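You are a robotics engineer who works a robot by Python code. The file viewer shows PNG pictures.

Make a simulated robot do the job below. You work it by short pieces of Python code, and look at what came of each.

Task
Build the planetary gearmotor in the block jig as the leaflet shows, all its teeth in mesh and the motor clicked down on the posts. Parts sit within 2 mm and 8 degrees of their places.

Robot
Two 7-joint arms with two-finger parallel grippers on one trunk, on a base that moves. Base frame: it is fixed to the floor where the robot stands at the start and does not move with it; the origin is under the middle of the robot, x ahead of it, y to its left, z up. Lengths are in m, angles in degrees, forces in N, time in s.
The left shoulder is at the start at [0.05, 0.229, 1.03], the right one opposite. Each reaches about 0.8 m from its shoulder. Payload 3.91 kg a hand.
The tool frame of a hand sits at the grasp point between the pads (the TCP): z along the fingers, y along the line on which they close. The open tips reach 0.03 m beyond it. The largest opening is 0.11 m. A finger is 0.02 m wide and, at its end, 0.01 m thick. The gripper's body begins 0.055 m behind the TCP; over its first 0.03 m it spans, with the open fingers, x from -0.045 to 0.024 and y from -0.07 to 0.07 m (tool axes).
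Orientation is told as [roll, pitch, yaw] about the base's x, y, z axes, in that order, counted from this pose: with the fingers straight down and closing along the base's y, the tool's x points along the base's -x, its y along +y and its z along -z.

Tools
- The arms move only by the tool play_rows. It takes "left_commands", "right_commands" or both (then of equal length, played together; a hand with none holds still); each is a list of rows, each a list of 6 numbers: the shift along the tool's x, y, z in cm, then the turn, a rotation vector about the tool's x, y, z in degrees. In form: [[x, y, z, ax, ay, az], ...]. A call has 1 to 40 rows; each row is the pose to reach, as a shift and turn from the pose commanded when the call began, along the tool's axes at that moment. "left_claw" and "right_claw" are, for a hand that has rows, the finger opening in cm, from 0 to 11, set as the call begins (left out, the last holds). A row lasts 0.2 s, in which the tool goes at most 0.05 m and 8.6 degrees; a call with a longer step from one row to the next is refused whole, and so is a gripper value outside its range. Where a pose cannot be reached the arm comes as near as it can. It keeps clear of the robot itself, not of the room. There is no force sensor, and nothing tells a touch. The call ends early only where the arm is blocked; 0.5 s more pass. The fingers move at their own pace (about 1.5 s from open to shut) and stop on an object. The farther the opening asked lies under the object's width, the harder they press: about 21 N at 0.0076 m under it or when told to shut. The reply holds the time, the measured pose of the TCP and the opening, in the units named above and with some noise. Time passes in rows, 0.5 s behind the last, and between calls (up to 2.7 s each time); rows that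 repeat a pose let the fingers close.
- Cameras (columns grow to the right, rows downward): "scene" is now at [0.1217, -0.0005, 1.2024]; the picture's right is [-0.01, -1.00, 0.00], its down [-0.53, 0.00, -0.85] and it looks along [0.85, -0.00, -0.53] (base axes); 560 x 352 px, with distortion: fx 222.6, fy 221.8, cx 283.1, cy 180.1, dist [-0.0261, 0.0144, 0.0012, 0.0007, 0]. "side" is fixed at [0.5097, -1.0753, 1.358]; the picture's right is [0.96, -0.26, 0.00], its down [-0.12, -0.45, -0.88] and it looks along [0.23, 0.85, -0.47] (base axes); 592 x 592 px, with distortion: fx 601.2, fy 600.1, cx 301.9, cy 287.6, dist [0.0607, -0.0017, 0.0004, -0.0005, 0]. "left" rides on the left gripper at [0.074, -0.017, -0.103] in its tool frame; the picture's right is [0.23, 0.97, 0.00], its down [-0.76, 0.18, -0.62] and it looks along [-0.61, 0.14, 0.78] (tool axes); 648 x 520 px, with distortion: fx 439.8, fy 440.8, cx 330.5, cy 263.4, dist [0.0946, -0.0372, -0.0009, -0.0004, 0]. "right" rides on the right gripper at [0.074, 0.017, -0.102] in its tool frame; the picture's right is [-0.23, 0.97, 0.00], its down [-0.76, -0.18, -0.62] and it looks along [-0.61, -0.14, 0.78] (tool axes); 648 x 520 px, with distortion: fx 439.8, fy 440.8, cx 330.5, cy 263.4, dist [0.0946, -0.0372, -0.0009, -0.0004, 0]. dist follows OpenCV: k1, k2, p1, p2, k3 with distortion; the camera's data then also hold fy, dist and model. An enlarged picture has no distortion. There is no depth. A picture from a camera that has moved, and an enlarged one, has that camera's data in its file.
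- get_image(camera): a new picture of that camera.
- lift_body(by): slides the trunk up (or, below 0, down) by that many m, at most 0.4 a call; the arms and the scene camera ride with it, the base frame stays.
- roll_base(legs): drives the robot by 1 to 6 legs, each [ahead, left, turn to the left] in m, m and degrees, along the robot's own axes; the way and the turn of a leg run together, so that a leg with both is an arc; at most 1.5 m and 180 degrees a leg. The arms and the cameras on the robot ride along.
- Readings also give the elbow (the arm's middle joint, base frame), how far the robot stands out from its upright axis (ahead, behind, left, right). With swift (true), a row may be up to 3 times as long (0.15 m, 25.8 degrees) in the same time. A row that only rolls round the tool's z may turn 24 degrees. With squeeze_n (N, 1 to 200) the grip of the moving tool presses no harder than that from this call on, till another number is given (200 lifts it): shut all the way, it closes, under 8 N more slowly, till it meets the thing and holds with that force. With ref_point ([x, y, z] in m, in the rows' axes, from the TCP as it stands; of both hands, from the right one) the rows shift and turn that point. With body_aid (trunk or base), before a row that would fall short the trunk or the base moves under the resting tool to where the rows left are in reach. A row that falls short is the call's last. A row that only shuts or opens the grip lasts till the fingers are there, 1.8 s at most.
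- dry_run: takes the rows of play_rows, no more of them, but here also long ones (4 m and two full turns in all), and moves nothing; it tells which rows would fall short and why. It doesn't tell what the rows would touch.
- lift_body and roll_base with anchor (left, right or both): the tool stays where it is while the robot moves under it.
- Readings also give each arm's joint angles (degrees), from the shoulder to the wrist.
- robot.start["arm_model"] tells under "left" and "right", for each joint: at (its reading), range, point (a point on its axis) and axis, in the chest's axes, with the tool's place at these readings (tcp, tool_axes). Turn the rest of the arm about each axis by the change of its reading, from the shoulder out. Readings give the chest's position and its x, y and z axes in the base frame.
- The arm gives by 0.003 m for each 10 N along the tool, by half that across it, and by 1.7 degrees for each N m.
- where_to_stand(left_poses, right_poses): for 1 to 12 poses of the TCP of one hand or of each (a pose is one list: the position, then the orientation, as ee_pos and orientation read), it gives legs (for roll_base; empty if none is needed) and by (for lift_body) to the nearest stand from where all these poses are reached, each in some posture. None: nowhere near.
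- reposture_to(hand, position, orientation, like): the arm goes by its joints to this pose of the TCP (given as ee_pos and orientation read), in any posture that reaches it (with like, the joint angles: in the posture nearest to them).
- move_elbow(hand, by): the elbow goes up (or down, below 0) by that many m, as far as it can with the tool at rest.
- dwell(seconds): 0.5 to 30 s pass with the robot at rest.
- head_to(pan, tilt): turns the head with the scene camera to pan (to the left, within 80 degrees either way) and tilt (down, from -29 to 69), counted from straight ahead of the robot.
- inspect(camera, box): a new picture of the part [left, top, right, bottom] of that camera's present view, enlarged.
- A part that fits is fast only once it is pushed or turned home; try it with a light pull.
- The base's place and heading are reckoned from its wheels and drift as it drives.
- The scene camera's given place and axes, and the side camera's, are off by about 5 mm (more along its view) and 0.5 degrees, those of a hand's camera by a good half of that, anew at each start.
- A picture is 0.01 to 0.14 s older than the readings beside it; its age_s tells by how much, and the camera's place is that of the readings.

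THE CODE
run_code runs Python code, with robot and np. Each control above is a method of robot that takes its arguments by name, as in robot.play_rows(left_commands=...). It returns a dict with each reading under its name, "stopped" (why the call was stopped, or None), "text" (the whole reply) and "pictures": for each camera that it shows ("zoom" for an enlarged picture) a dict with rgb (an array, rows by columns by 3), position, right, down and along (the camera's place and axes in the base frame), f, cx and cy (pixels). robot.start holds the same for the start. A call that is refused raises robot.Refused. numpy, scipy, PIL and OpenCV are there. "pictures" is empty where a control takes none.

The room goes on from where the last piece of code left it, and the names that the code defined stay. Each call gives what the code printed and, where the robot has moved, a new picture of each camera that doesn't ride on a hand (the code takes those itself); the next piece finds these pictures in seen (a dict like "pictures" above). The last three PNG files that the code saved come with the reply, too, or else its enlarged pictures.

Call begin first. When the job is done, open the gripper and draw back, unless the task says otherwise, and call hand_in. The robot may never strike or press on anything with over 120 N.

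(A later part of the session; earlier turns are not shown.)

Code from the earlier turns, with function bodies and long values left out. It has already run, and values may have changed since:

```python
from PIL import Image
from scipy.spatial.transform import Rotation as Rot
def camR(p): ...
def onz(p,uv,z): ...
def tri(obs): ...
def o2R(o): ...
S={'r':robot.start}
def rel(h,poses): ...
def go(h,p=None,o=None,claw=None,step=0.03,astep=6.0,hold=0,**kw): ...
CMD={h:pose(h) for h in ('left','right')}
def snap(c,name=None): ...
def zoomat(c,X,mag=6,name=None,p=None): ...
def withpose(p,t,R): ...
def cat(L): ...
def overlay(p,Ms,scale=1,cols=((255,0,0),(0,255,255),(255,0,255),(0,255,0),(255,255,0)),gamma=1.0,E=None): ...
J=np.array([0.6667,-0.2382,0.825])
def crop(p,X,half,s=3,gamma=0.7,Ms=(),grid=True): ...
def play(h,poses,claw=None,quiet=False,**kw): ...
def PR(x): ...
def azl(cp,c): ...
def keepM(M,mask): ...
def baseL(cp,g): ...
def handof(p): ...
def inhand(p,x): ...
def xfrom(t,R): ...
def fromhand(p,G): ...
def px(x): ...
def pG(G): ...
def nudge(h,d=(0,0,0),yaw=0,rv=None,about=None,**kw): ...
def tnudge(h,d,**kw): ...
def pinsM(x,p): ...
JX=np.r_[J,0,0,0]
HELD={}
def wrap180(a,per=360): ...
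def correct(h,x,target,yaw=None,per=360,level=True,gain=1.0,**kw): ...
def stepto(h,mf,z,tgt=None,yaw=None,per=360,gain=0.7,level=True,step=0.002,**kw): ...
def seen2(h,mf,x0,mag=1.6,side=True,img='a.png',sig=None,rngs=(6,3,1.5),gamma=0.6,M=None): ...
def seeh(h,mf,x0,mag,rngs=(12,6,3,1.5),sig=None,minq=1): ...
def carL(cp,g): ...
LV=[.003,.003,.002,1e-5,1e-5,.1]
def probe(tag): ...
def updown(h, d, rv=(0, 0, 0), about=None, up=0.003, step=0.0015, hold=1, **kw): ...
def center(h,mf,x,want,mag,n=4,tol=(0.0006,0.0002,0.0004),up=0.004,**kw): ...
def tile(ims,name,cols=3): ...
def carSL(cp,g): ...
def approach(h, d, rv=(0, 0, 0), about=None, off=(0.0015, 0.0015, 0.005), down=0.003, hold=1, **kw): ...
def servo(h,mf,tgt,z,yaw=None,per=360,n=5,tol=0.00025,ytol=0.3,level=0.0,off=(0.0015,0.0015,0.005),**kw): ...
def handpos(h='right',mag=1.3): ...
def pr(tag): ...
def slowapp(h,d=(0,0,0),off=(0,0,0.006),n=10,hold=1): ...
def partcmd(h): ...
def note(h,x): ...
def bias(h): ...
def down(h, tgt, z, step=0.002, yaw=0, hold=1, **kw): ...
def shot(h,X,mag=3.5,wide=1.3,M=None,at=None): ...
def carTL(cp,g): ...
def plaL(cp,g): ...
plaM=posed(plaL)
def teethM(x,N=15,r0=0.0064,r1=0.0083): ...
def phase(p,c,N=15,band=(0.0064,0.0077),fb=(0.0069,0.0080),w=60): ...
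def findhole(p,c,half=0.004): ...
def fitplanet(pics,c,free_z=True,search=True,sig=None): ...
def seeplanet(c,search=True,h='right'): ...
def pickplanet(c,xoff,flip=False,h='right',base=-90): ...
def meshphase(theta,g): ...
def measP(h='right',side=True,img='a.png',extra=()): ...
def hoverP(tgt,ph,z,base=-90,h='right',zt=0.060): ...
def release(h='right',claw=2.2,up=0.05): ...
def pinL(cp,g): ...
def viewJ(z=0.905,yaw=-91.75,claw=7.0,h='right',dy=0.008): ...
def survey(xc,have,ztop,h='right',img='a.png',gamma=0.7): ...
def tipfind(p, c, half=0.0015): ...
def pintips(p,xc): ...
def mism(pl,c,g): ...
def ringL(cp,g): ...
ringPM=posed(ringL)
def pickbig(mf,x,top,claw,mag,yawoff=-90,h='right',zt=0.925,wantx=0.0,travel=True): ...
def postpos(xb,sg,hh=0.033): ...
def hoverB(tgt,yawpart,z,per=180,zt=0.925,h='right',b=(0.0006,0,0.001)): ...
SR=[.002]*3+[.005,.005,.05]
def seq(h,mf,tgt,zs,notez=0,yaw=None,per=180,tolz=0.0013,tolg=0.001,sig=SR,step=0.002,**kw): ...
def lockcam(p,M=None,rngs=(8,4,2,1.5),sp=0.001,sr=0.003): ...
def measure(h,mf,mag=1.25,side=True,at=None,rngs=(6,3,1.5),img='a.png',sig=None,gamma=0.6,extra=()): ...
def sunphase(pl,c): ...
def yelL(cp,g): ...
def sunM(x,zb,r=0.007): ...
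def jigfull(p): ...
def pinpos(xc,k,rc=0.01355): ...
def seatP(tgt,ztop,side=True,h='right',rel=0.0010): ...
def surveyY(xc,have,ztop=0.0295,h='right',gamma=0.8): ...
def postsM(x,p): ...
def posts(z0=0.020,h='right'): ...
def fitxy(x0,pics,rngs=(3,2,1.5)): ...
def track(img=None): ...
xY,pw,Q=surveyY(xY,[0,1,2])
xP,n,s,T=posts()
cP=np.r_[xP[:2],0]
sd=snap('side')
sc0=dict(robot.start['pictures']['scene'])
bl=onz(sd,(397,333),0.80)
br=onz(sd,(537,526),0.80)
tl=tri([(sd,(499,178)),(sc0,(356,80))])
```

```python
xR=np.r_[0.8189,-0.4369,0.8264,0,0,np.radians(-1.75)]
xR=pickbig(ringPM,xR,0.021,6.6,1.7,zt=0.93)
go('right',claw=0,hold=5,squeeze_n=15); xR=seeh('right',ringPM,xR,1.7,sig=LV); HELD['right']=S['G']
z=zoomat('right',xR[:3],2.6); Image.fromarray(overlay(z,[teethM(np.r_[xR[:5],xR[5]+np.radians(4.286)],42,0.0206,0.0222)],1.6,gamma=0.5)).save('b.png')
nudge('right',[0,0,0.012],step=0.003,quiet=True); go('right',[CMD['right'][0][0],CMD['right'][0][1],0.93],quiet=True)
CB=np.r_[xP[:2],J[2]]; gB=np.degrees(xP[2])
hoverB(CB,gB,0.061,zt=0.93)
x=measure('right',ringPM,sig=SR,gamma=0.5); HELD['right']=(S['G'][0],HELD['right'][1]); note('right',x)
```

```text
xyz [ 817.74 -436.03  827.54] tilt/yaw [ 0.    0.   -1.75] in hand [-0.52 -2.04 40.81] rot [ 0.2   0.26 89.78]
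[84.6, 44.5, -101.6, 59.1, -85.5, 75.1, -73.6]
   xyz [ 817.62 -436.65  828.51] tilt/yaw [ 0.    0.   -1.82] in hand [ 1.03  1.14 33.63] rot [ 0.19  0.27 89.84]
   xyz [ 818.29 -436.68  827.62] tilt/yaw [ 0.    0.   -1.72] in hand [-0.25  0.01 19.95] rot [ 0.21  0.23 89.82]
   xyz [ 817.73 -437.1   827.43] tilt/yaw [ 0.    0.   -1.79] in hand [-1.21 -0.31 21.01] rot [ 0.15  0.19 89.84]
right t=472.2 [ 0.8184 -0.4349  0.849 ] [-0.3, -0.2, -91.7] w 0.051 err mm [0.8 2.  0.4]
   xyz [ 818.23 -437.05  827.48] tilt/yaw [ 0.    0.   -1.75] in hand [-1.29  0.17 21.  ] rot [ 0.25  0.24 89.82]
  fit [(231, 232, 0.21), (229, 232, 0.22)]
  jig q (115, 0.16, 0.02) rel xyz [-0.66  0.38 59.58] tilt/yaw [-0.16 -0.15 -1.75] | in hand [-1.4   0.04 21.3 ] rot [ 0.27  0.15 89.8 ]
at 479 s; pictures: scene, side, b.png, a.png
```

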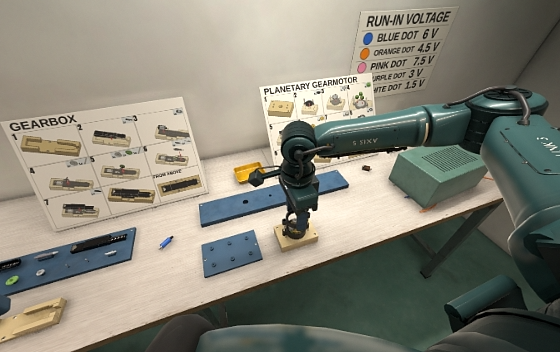

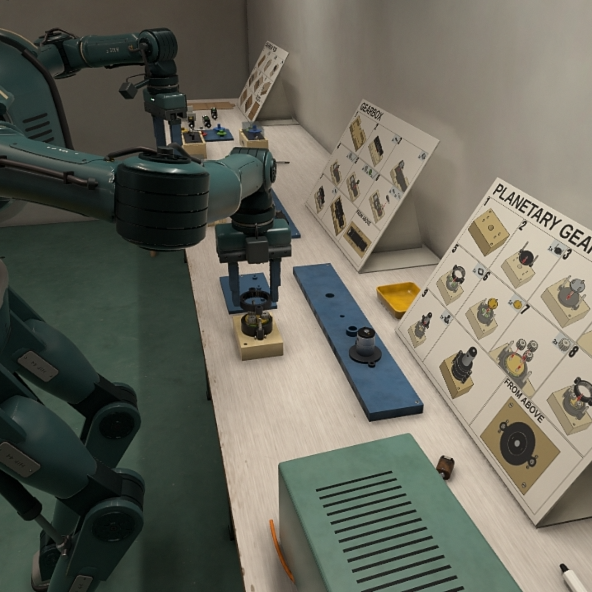

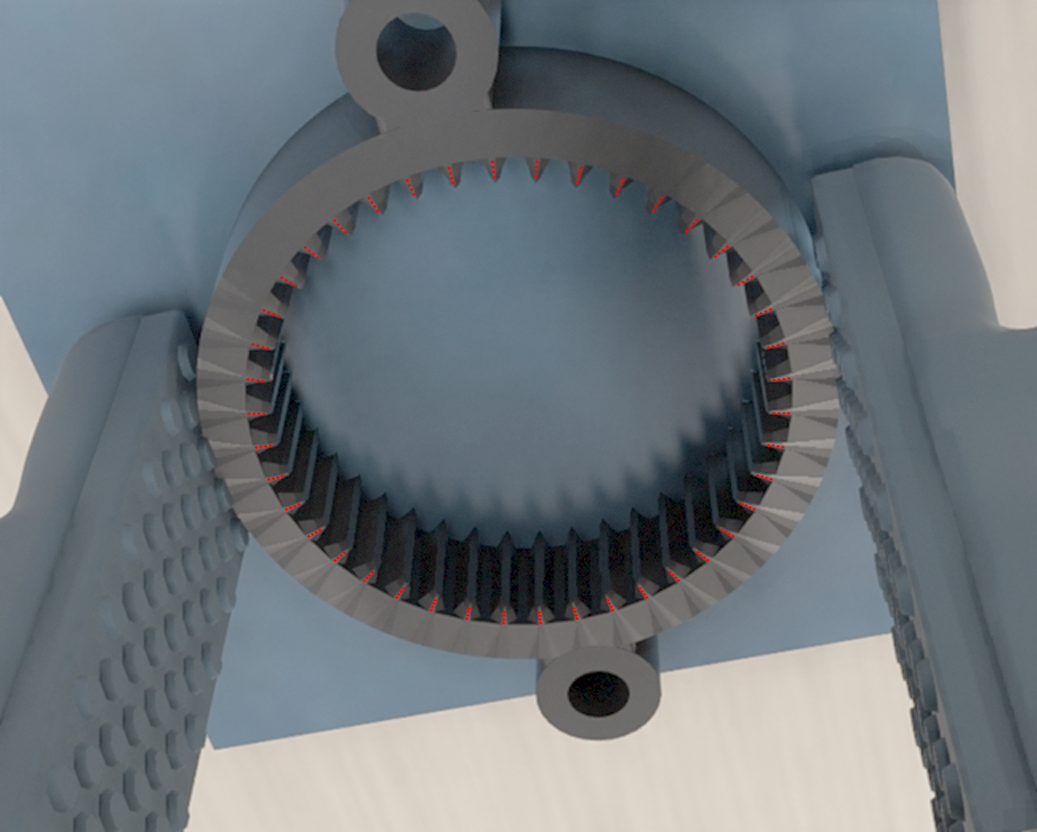

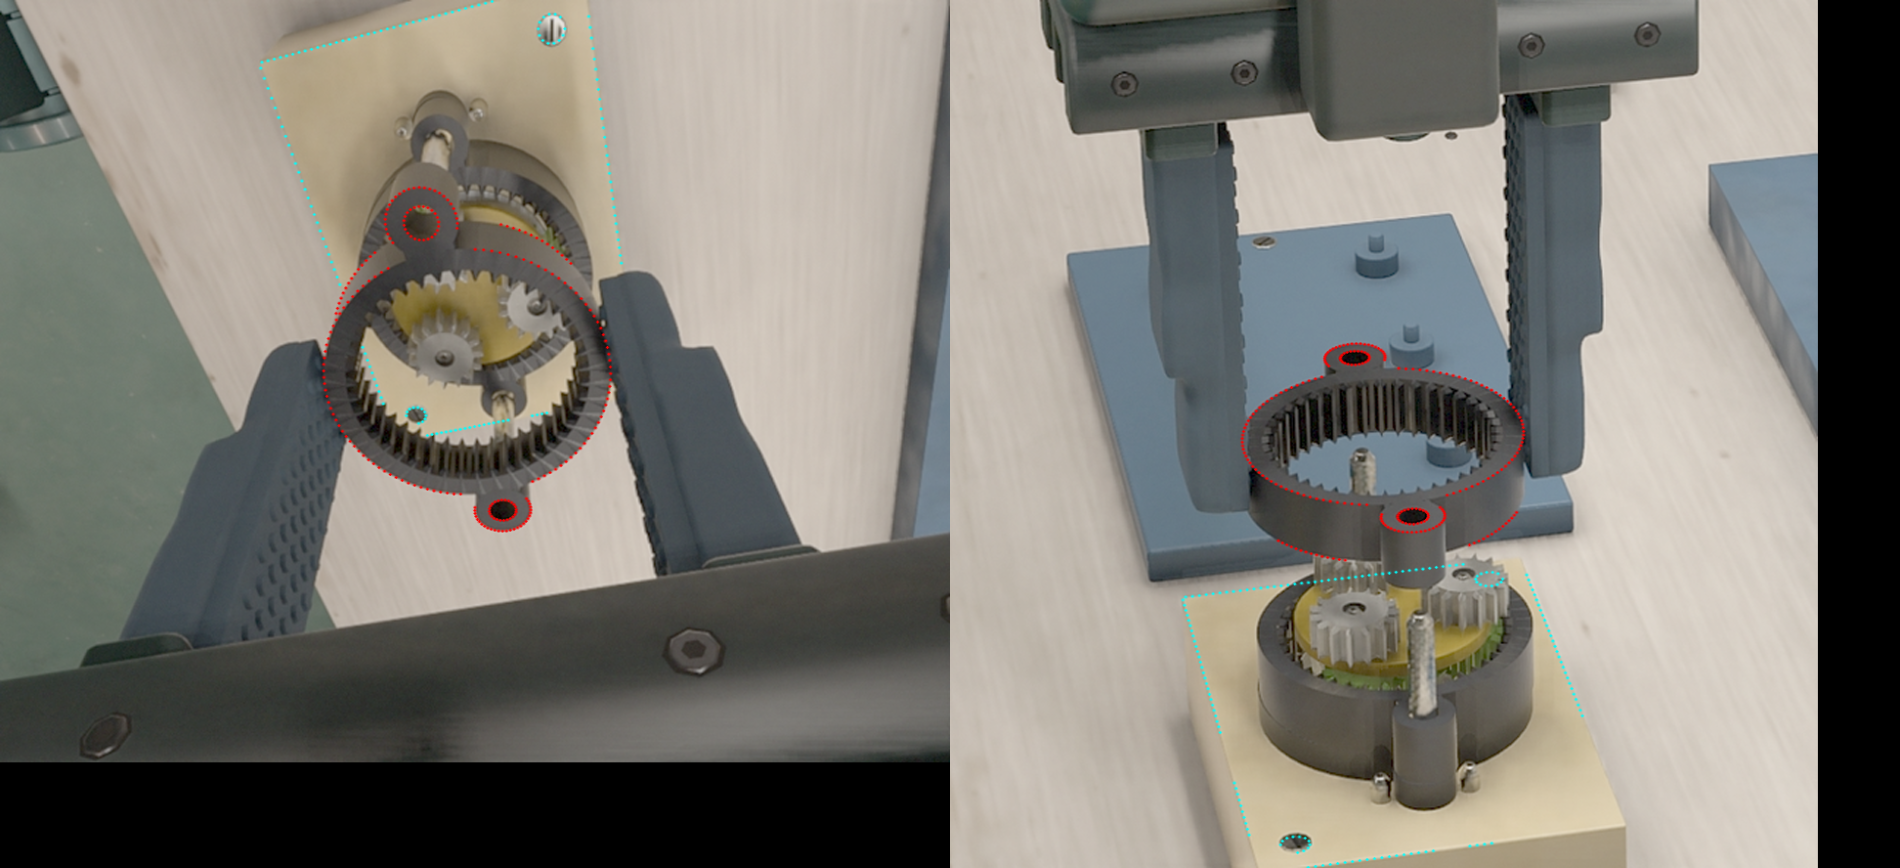

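```python
ok=seq('right',ringPM,CB,[0.0575,0.0555,0.0538,0.048,0.0436,0.0393],notez=0.0435,yaw=gB,gamma=0.5,step=0.0015); print(ok)
```

```text
fit [(230, 232, 0.24), (227, 232, 0.26)]
  jig q (110, 0.17, 0.01) rel xyz [ 0.32 -0.22 58.36] tilt/yaw [-0.16 -0.1  -1.7 ] | in hand [-1.48 -0.02 21.48] rot [ 0.31  0.03 89.83]
  fit [(228, 232, 0.27), (231, 232, 0.24)]
  jig q (97, 0.14, 0.19) rel xyz [ 0.7  -0.87 55.68] tilt/yaw [-0.14 -0.15 -1.7 ] | in hand [-1.45  0.   21.45] rot [ 0.32 -0.08 89.86]
  fit [(228, 232, 0.32), (230, 232, 0.23)]
  jig q (92, 0.17, 0.23) rel xyz [ 0.41 -0.86 54.51] tilt/yaw [-0.14 -0.17 -1.74] | in hand [-1.41 -0.03 21.42] rot [ 0.34 -0.14 89.84]
  fit [(229, 232, 0.21), (228, 232, 0.17)]
  jig q (86, 0.18, 0.01) rel xyz [-0.38 -0.99 47.77] tilt/yaw [-0.06 -0.15 -1.67] | in hand [-1.59  0.02 21.64] rot [ 0.23  0.1  89.8 ]
  fit [(227, 232, 0.21), (221, 232, 0.17)]
  jig q (87, 0.18, 0.04) rel xyz [-0.35 -0.9  42.78] tilt/yaw [-0.13 -0.12 -1.67] | in hand [-1.46  0.05 21.44] rot [ 0.22  0.02 89.82]
  fit [(229, 232, 0.23), (229, 232, 0.44)]
  jig q (93, 0.19, 0.1) rel xyz [ 0.03 -0.74 40.15] tilt/yaw [-0.07 -0.22 -1.65] | in hand [-1.41  0.02 21.38] rot [ 0.4   0.09 89.87]
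True
at 484 s; pictures: scene, side, a.png
```

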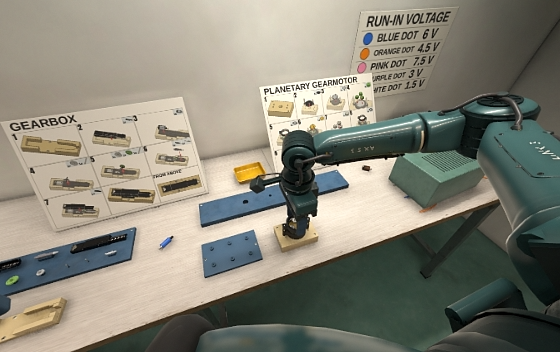

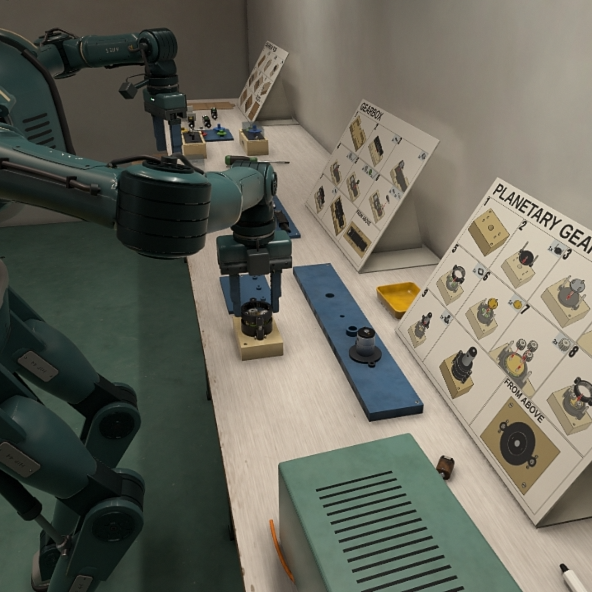

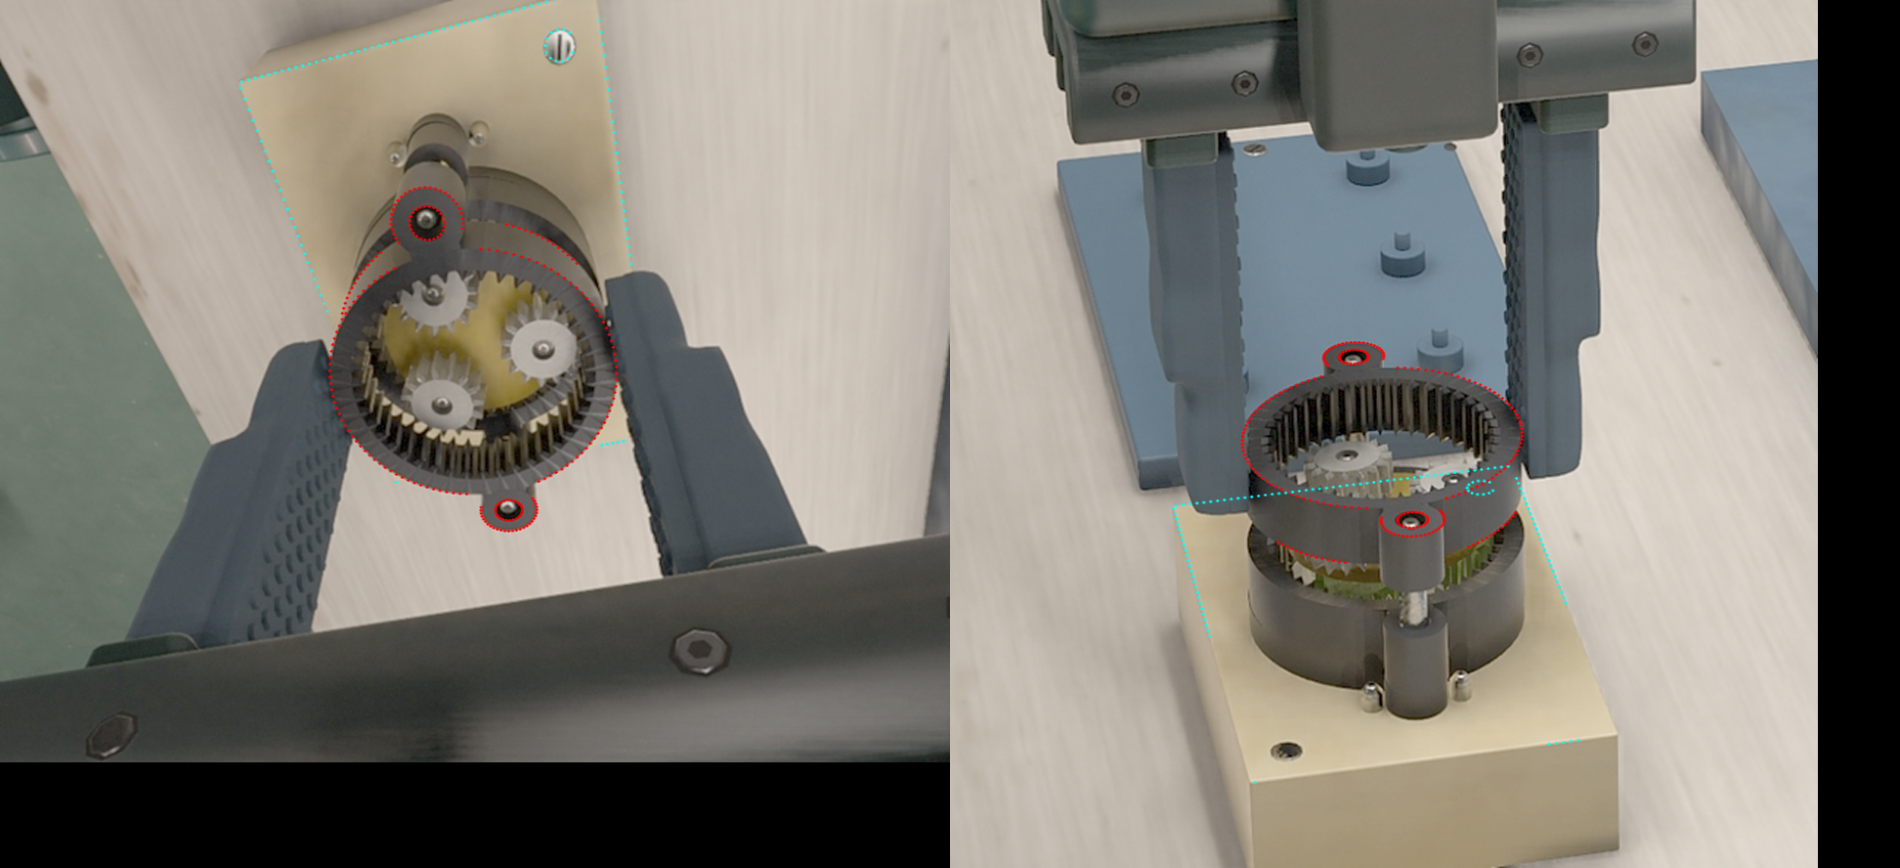

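```python
ok=seq('right',ringPM,CB,[0.0375,0.034,0.0304],notez=1,gamma=0.5,step=0.0015); print(ok)
if ok:
    release(claw=6.4); viewJ(z=0.922)
    x0=S['x'].copy(); x0[2]=J[2]+0.0304
    xR2=seen2('right',ringPM,x0,img=None,rngs=(4,2,1.5))
    xY,pw,Q=surveyY(xY,[0,1,2],gamma=0.6); print('mismatch',mism(pw,xR2,np.degrees(xR2[5])))
    CS=(xY[:3]+xR2[:3])/2; SIG2,v=sunphase(pw,CS); print('pinion phase',SIG2,v)
```

```text
fit [(229, 232, 0.2), (225, 232, 0.21)]
  jig q (98, 0.16, 0.06) rel xyz [ 0.03 -0.74 38.  ] tilt/yaw [ 3.65 -0.04 -1.7 ] | in hand [-1.7   0.07 21.31] rot [ 0.17  3.81 89.83]
NOT AS EXPECTED at 0.0375
False
at 485 s; pictures: scene, side, a.png
```

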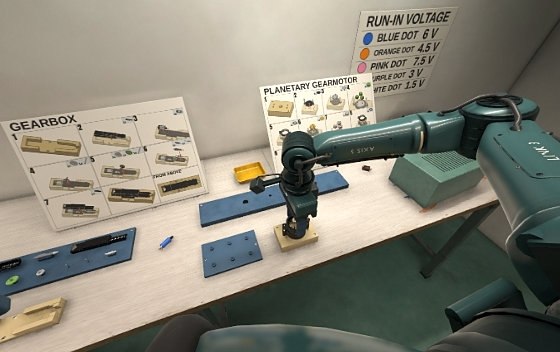

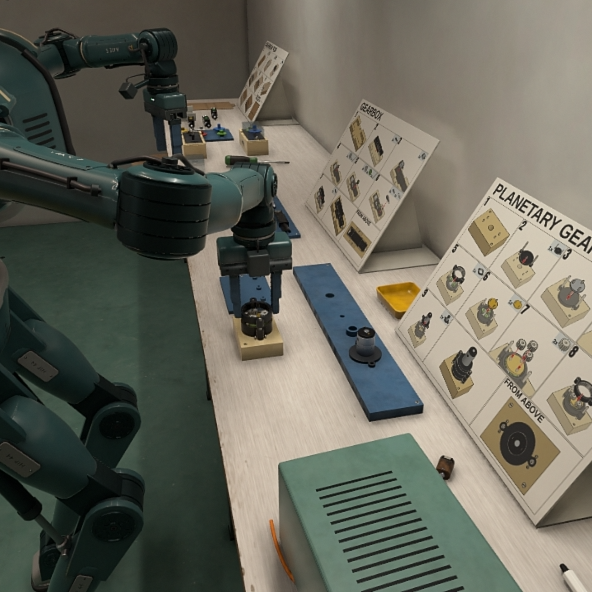

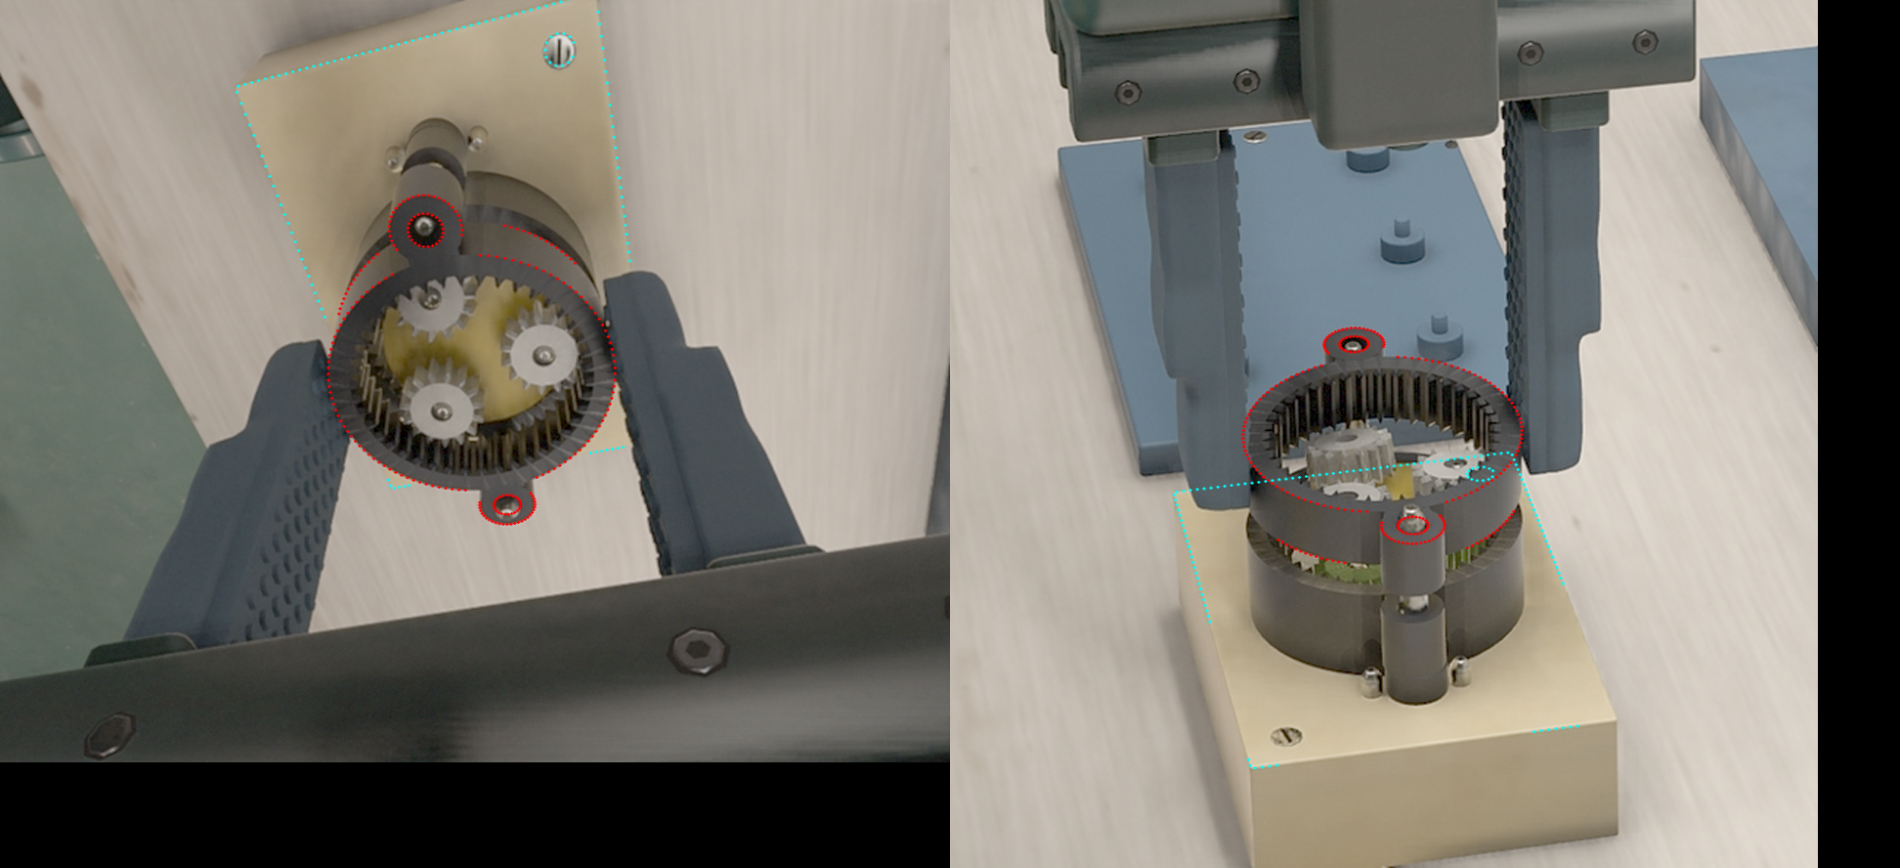

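```python
n=shot('right',J+[-0.003,0.010,0.030],4.5); s=zoomat('side',J+[0,0,0.03],6)
tile([overlay(n,[],1.4,gamma=0.6),crop(s,J+[0,0,0.03],0.033,4,0.6)],'a.png')
sc=zoomat('scene',J+[0,0,0.03],6,'b.png')
```

```text
at 485 s; pictures: a.png, b.png
```

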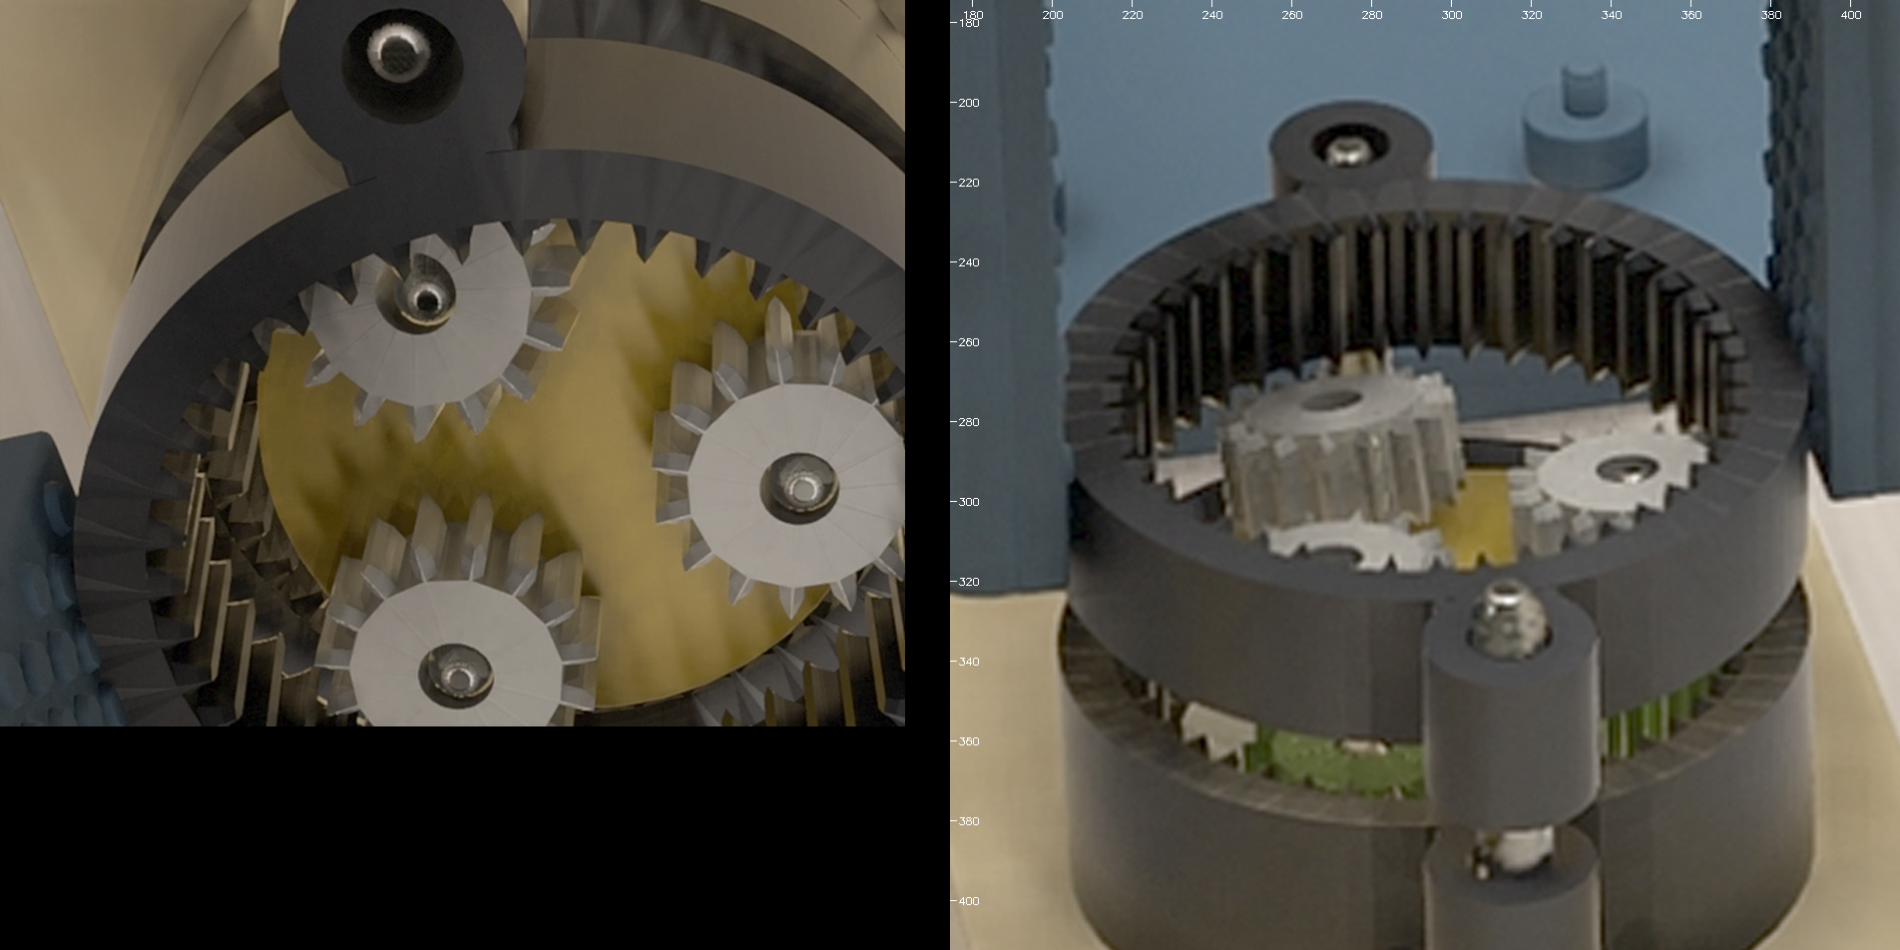

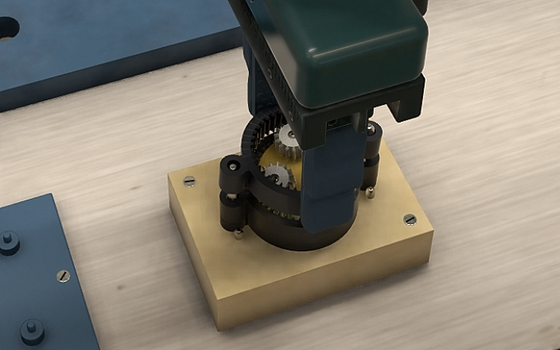

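```python
HELD['right']=S['G']; x=S['x']; a=partcmd('right'); b0=bias('right')
p,R=CMD['right']; poses=[]
for f,zz in ((0.15,0.0012),(0.4,0.0022),(0.7,0.0032),(1.0,0.0042),(1.0,0.0048),(1.0,0.0048)):
    Qr=Rot.from_rotvec([-x[3]*f,0,0]).as_matrix(); poses.append((a+Qr@(p-a)+np.array([0,0.0003*f,zz]),Qr@R))
play('right',poses)
x=measure('right',ringPM,sig=[.002]*3+[.02,.02,.05],img=None)
n=shot('right',J+[-0.003,0.005,0.030],3.5); s=zoomat('side',J+[0,0,0.03],6)
tile([overlay(n,[],1.4,gamma=0.6),crop(s,J+[0,0,0.03],0.033,4,0.6)],'a.png')
```

```text
right t=486.4 [ 0.6665 -0.2347  0.8887] [0.2, -3.8, -91.8] w 0.0508 err mm [0.2 1.2 0.6]
  fit [(230, 232, 0.28), (227, 232, 0.21)]
  jig q (79, 0.21, 0.01) rel xyz [ 0.31 -0.74 41.61] tilt/yaw [ 0.35 -0.4  -1.83] | in hand [-1.55  0.07 21.03] rot [ 0.22  4.13 89.83]
at 486 s; pictures: scene, side, a.png
```

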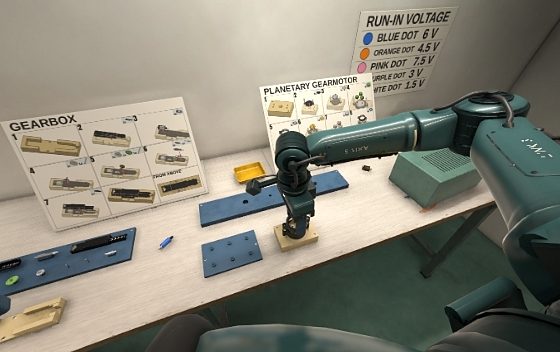

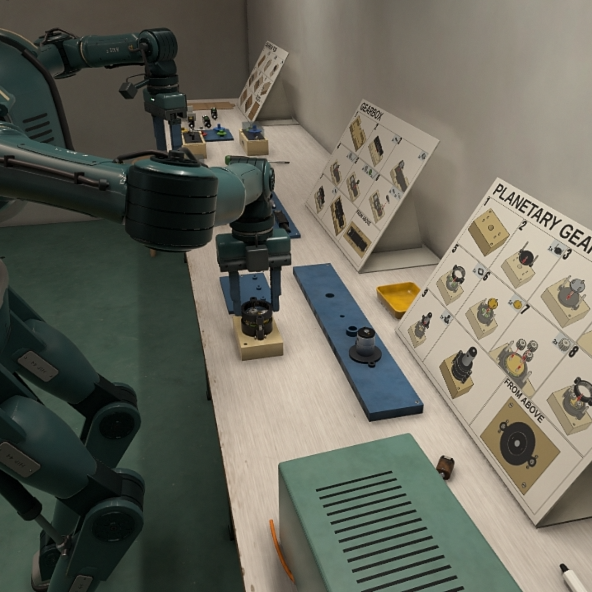

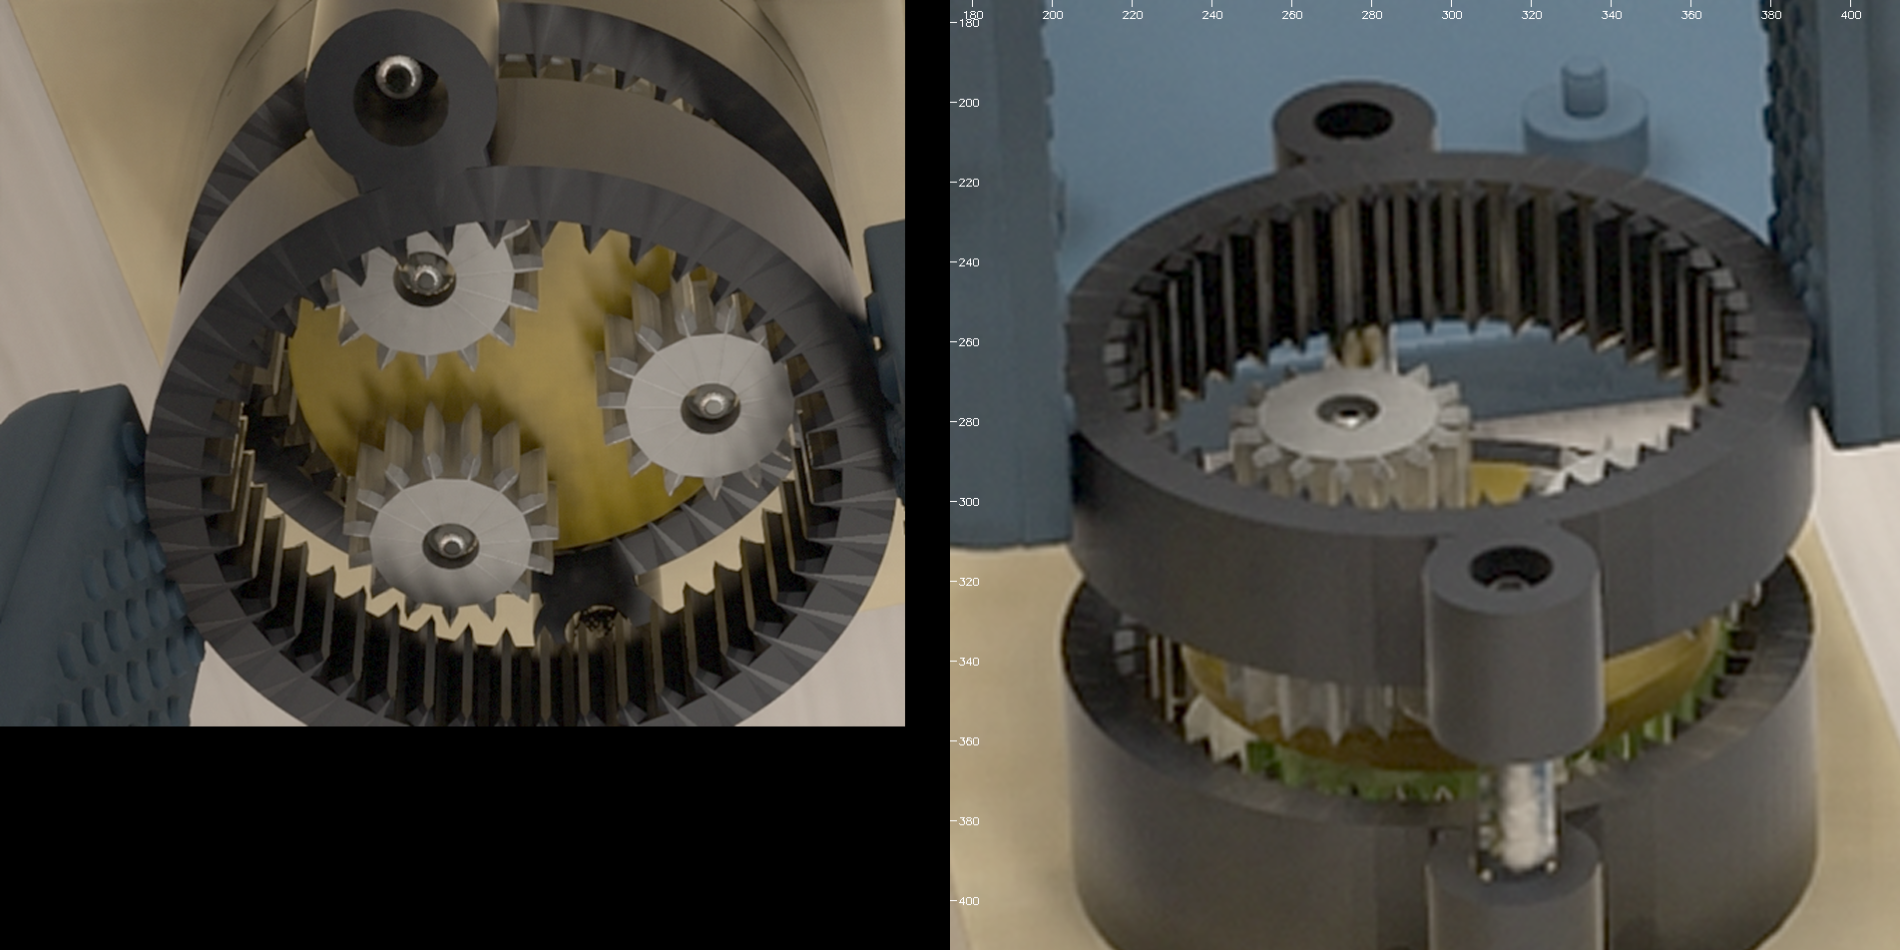

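```python
HELD['right']=S['G']
def inring(img='a.png'):
    x=measure('right',ringPM,sig=[.002]*3+[.01,.01,.05],img=None); zl,s=S['pics']
    n=withpose(zoomat('right',J+[0,0,0.032],3.2,p=withpose(snap('right'),zl['position'],camR(zl))),zl['position'],camR(zl)); out={}
    for k in range(3):
        x0=pw[k].copy(); x0[2]=J[2]+0.02957; x0[3:5]=0; x0[:2]=findhole(n,x0[:3],0.0015)[:2]; x0[5]=np.radians(phase(n,x0[:3])[0]); q=fitxy(x0,[n],rngs=(5,3,1.5)); q[5]=np.radians(phase(n,q[:3])[0]); out[k]=q
    cb=x[:3]+PR(x)@[0,0,-0.012]; Q=np.array([out[k][:2] for k in range(3)])
    print('   ring bottom',np.round((cb-J)*1000,2),'planets centre',np.round((Q.mean(0)-J[:2])*1000,2),'radii',np.round(np.linalg.norm(Q-cb[:2],axis=1)*1000,2),'mismatch',np.array(mism(out,cb,np.degrees(x[5]))))
    if img: tile([overlay(n,[cat([plaM(out[k],n),teethM(out[k])]) for k in range(3)]+[ringPM(x,n)],1.4,gamma=0.6),crop(s,J+[0,0,0.03],0.036,3,0.6,[plaM(out[1],s)])],img)
    return x,out,cb
x,out,cb=inring(); print([px(out[k]-JX) for k in range(3)])
```

```text
fit [(231, 232, 0.26), (227, 232, 0.21)]
  jig q (79, 0.23, 0.02) rel xyz [ 0.3  -0.74 41.61] tilt/yaw [ 0.34 -0.4  -1.81] | in hand [-1.56  0.08 21.05] rot [ 0.22  4.12 89.83]
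   ring bottom [ 0.39 -0.67 29.61] planets centre [ 0.88 -1.23] radii [14.02 12.86 13.5 ] mismatch [-1.4 -5.7  1.9]
['xyz [13.94 -4.23 29.57] tilt/yaw [ 0.  0. -4.]', 'xyz [-3.18 11.68 29.57] tilt/yaw [ 0.    0.   -9.75]', 'xyz [ -8.13 -11.14  29.57] tilt/yaw [  0.     0.   -10.75]']
at 486 s; pictures: a.png
```

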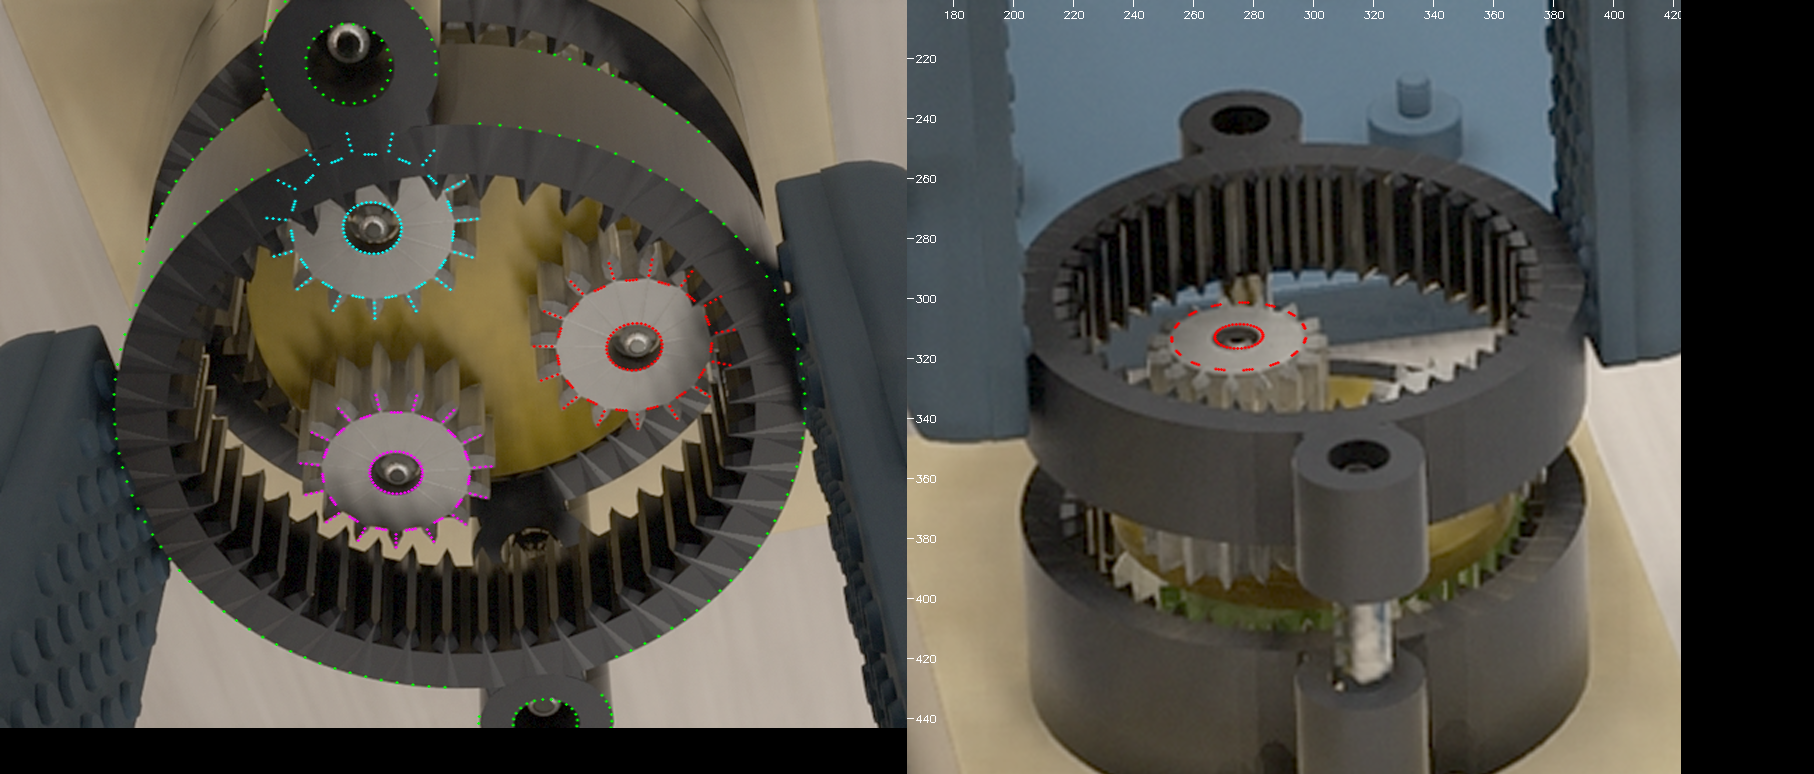

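```python
def creep(d):
    nudge('right',d,step=0.0005,hold=1,quiet=True); x,out,cb=inring(); return x,out,cb
x,out,cb=creep([0.0002,-0.0001,-0.0012])
if np.degrees(np.hypot(*x[3:5]))<1.0: x,out,cb=creep([0,0,-0.0012])
```

```text
fit [(230, 232, 0.23), (222, 232, 0.31)]
  jig q (83, 0.24, 0.01) rel xyz [ 0.14 -0.98 40.95] tilt/yaw [ 0.56 -0.43 -1.67] | in hand [-1.59  0.07 21.1 ] rot [ 0.18  4.15 89.82]
   ring bottom [ 0.23 -0.86 28.95] planets centre [ 0.8  -1.42] radii [14.06 12.82 13.42] mismatch [-1.6 -6.5  2.3]
  fit [(232, 232, 0.59), (221, 232, 0.3)]
  jig q (83, 0.22, 0.47) rel xyz [ 0.56 -1.17 40.01] tilt/yaw [ 0.5  -0.32 -1.65] | in hand [-1.45  0.39 20.6 ] rot [-0.26  4.1  90.01]
   ring bottom [ 0.63 -1.07 28.01] planets centre [ 0.93 -1.59] radii [13.78 12.83 13.49] mismatch [-2.  -3.9 -0. ]
at 488 s; pictures: scene, side, a.png
```

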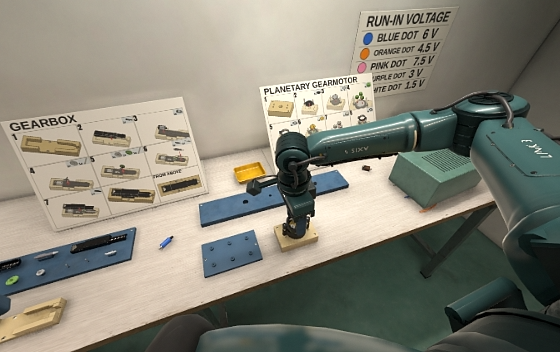

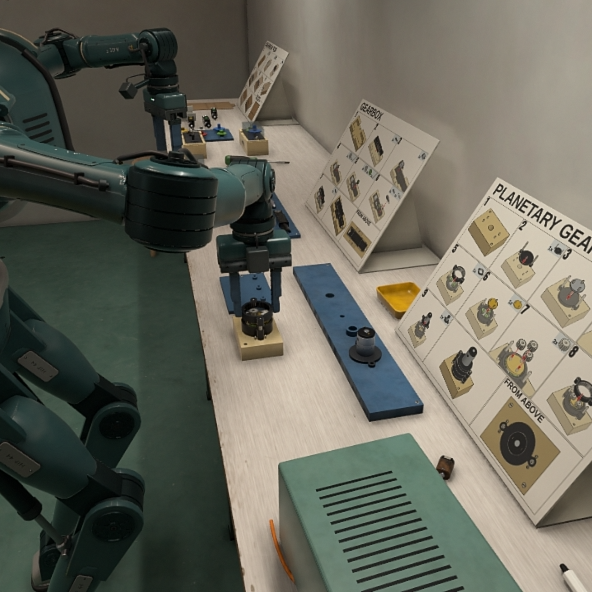

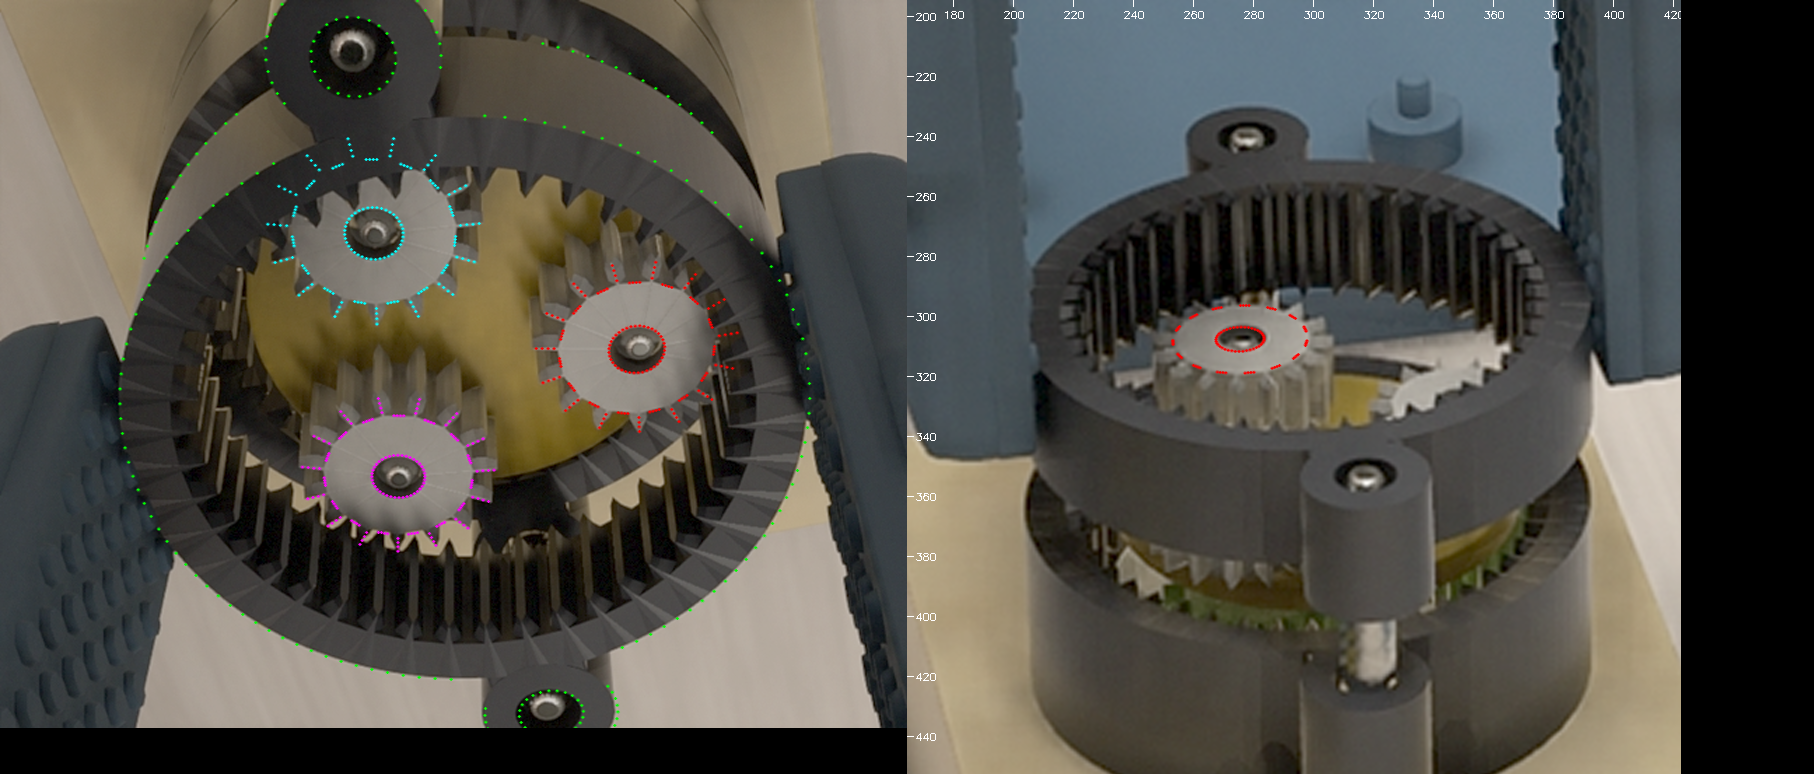

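```python
x,out,cb=creep([0,0.0003,-0.0013])
if np.degrees(np.hypot(*x[3:5]))<1.1: x,out,cb=creep([-0.0002,0.0003,-0.002])
```

```text
fit [(231, 232, 0.24), (223, 232, 0.34)]
  jig q (85, 0.23, 0.02) rel xyz [ 0.11 -0.74 39.01] tilt/yaw [ 0.47 -0.41 -1.73] | in hand [-1.58  0.08 21.06] rot [ 0.2   4.14 89.84]
   ring bottom [ 0.2  -0.64 27.01] planets centre [ 0.78 -1.05] radii [14.01 12.87 13.27] mismatch [ 0.2 -6.1  1.4]
  fit [(230, 232, 0.28), (225, 232, 0.24)]
  jig q (82, 0.28, 0.04) rel xyz [ 0.16 -0.34 36.63] tilt/yaw [ 0.44 -0.39 -1.79] | in hand [-1.48  0.12 20.92] rot [ 0.2   4.12 89.86]
   ring bottom [ 0.24 -0.24 24.64] planets centre [ 0.78 -0.73] radii [13.97 12.79 13.26] mismatch [ 1.9 -4.9 -0.7]
at 490 s; pictures: scene, side, a.png
```

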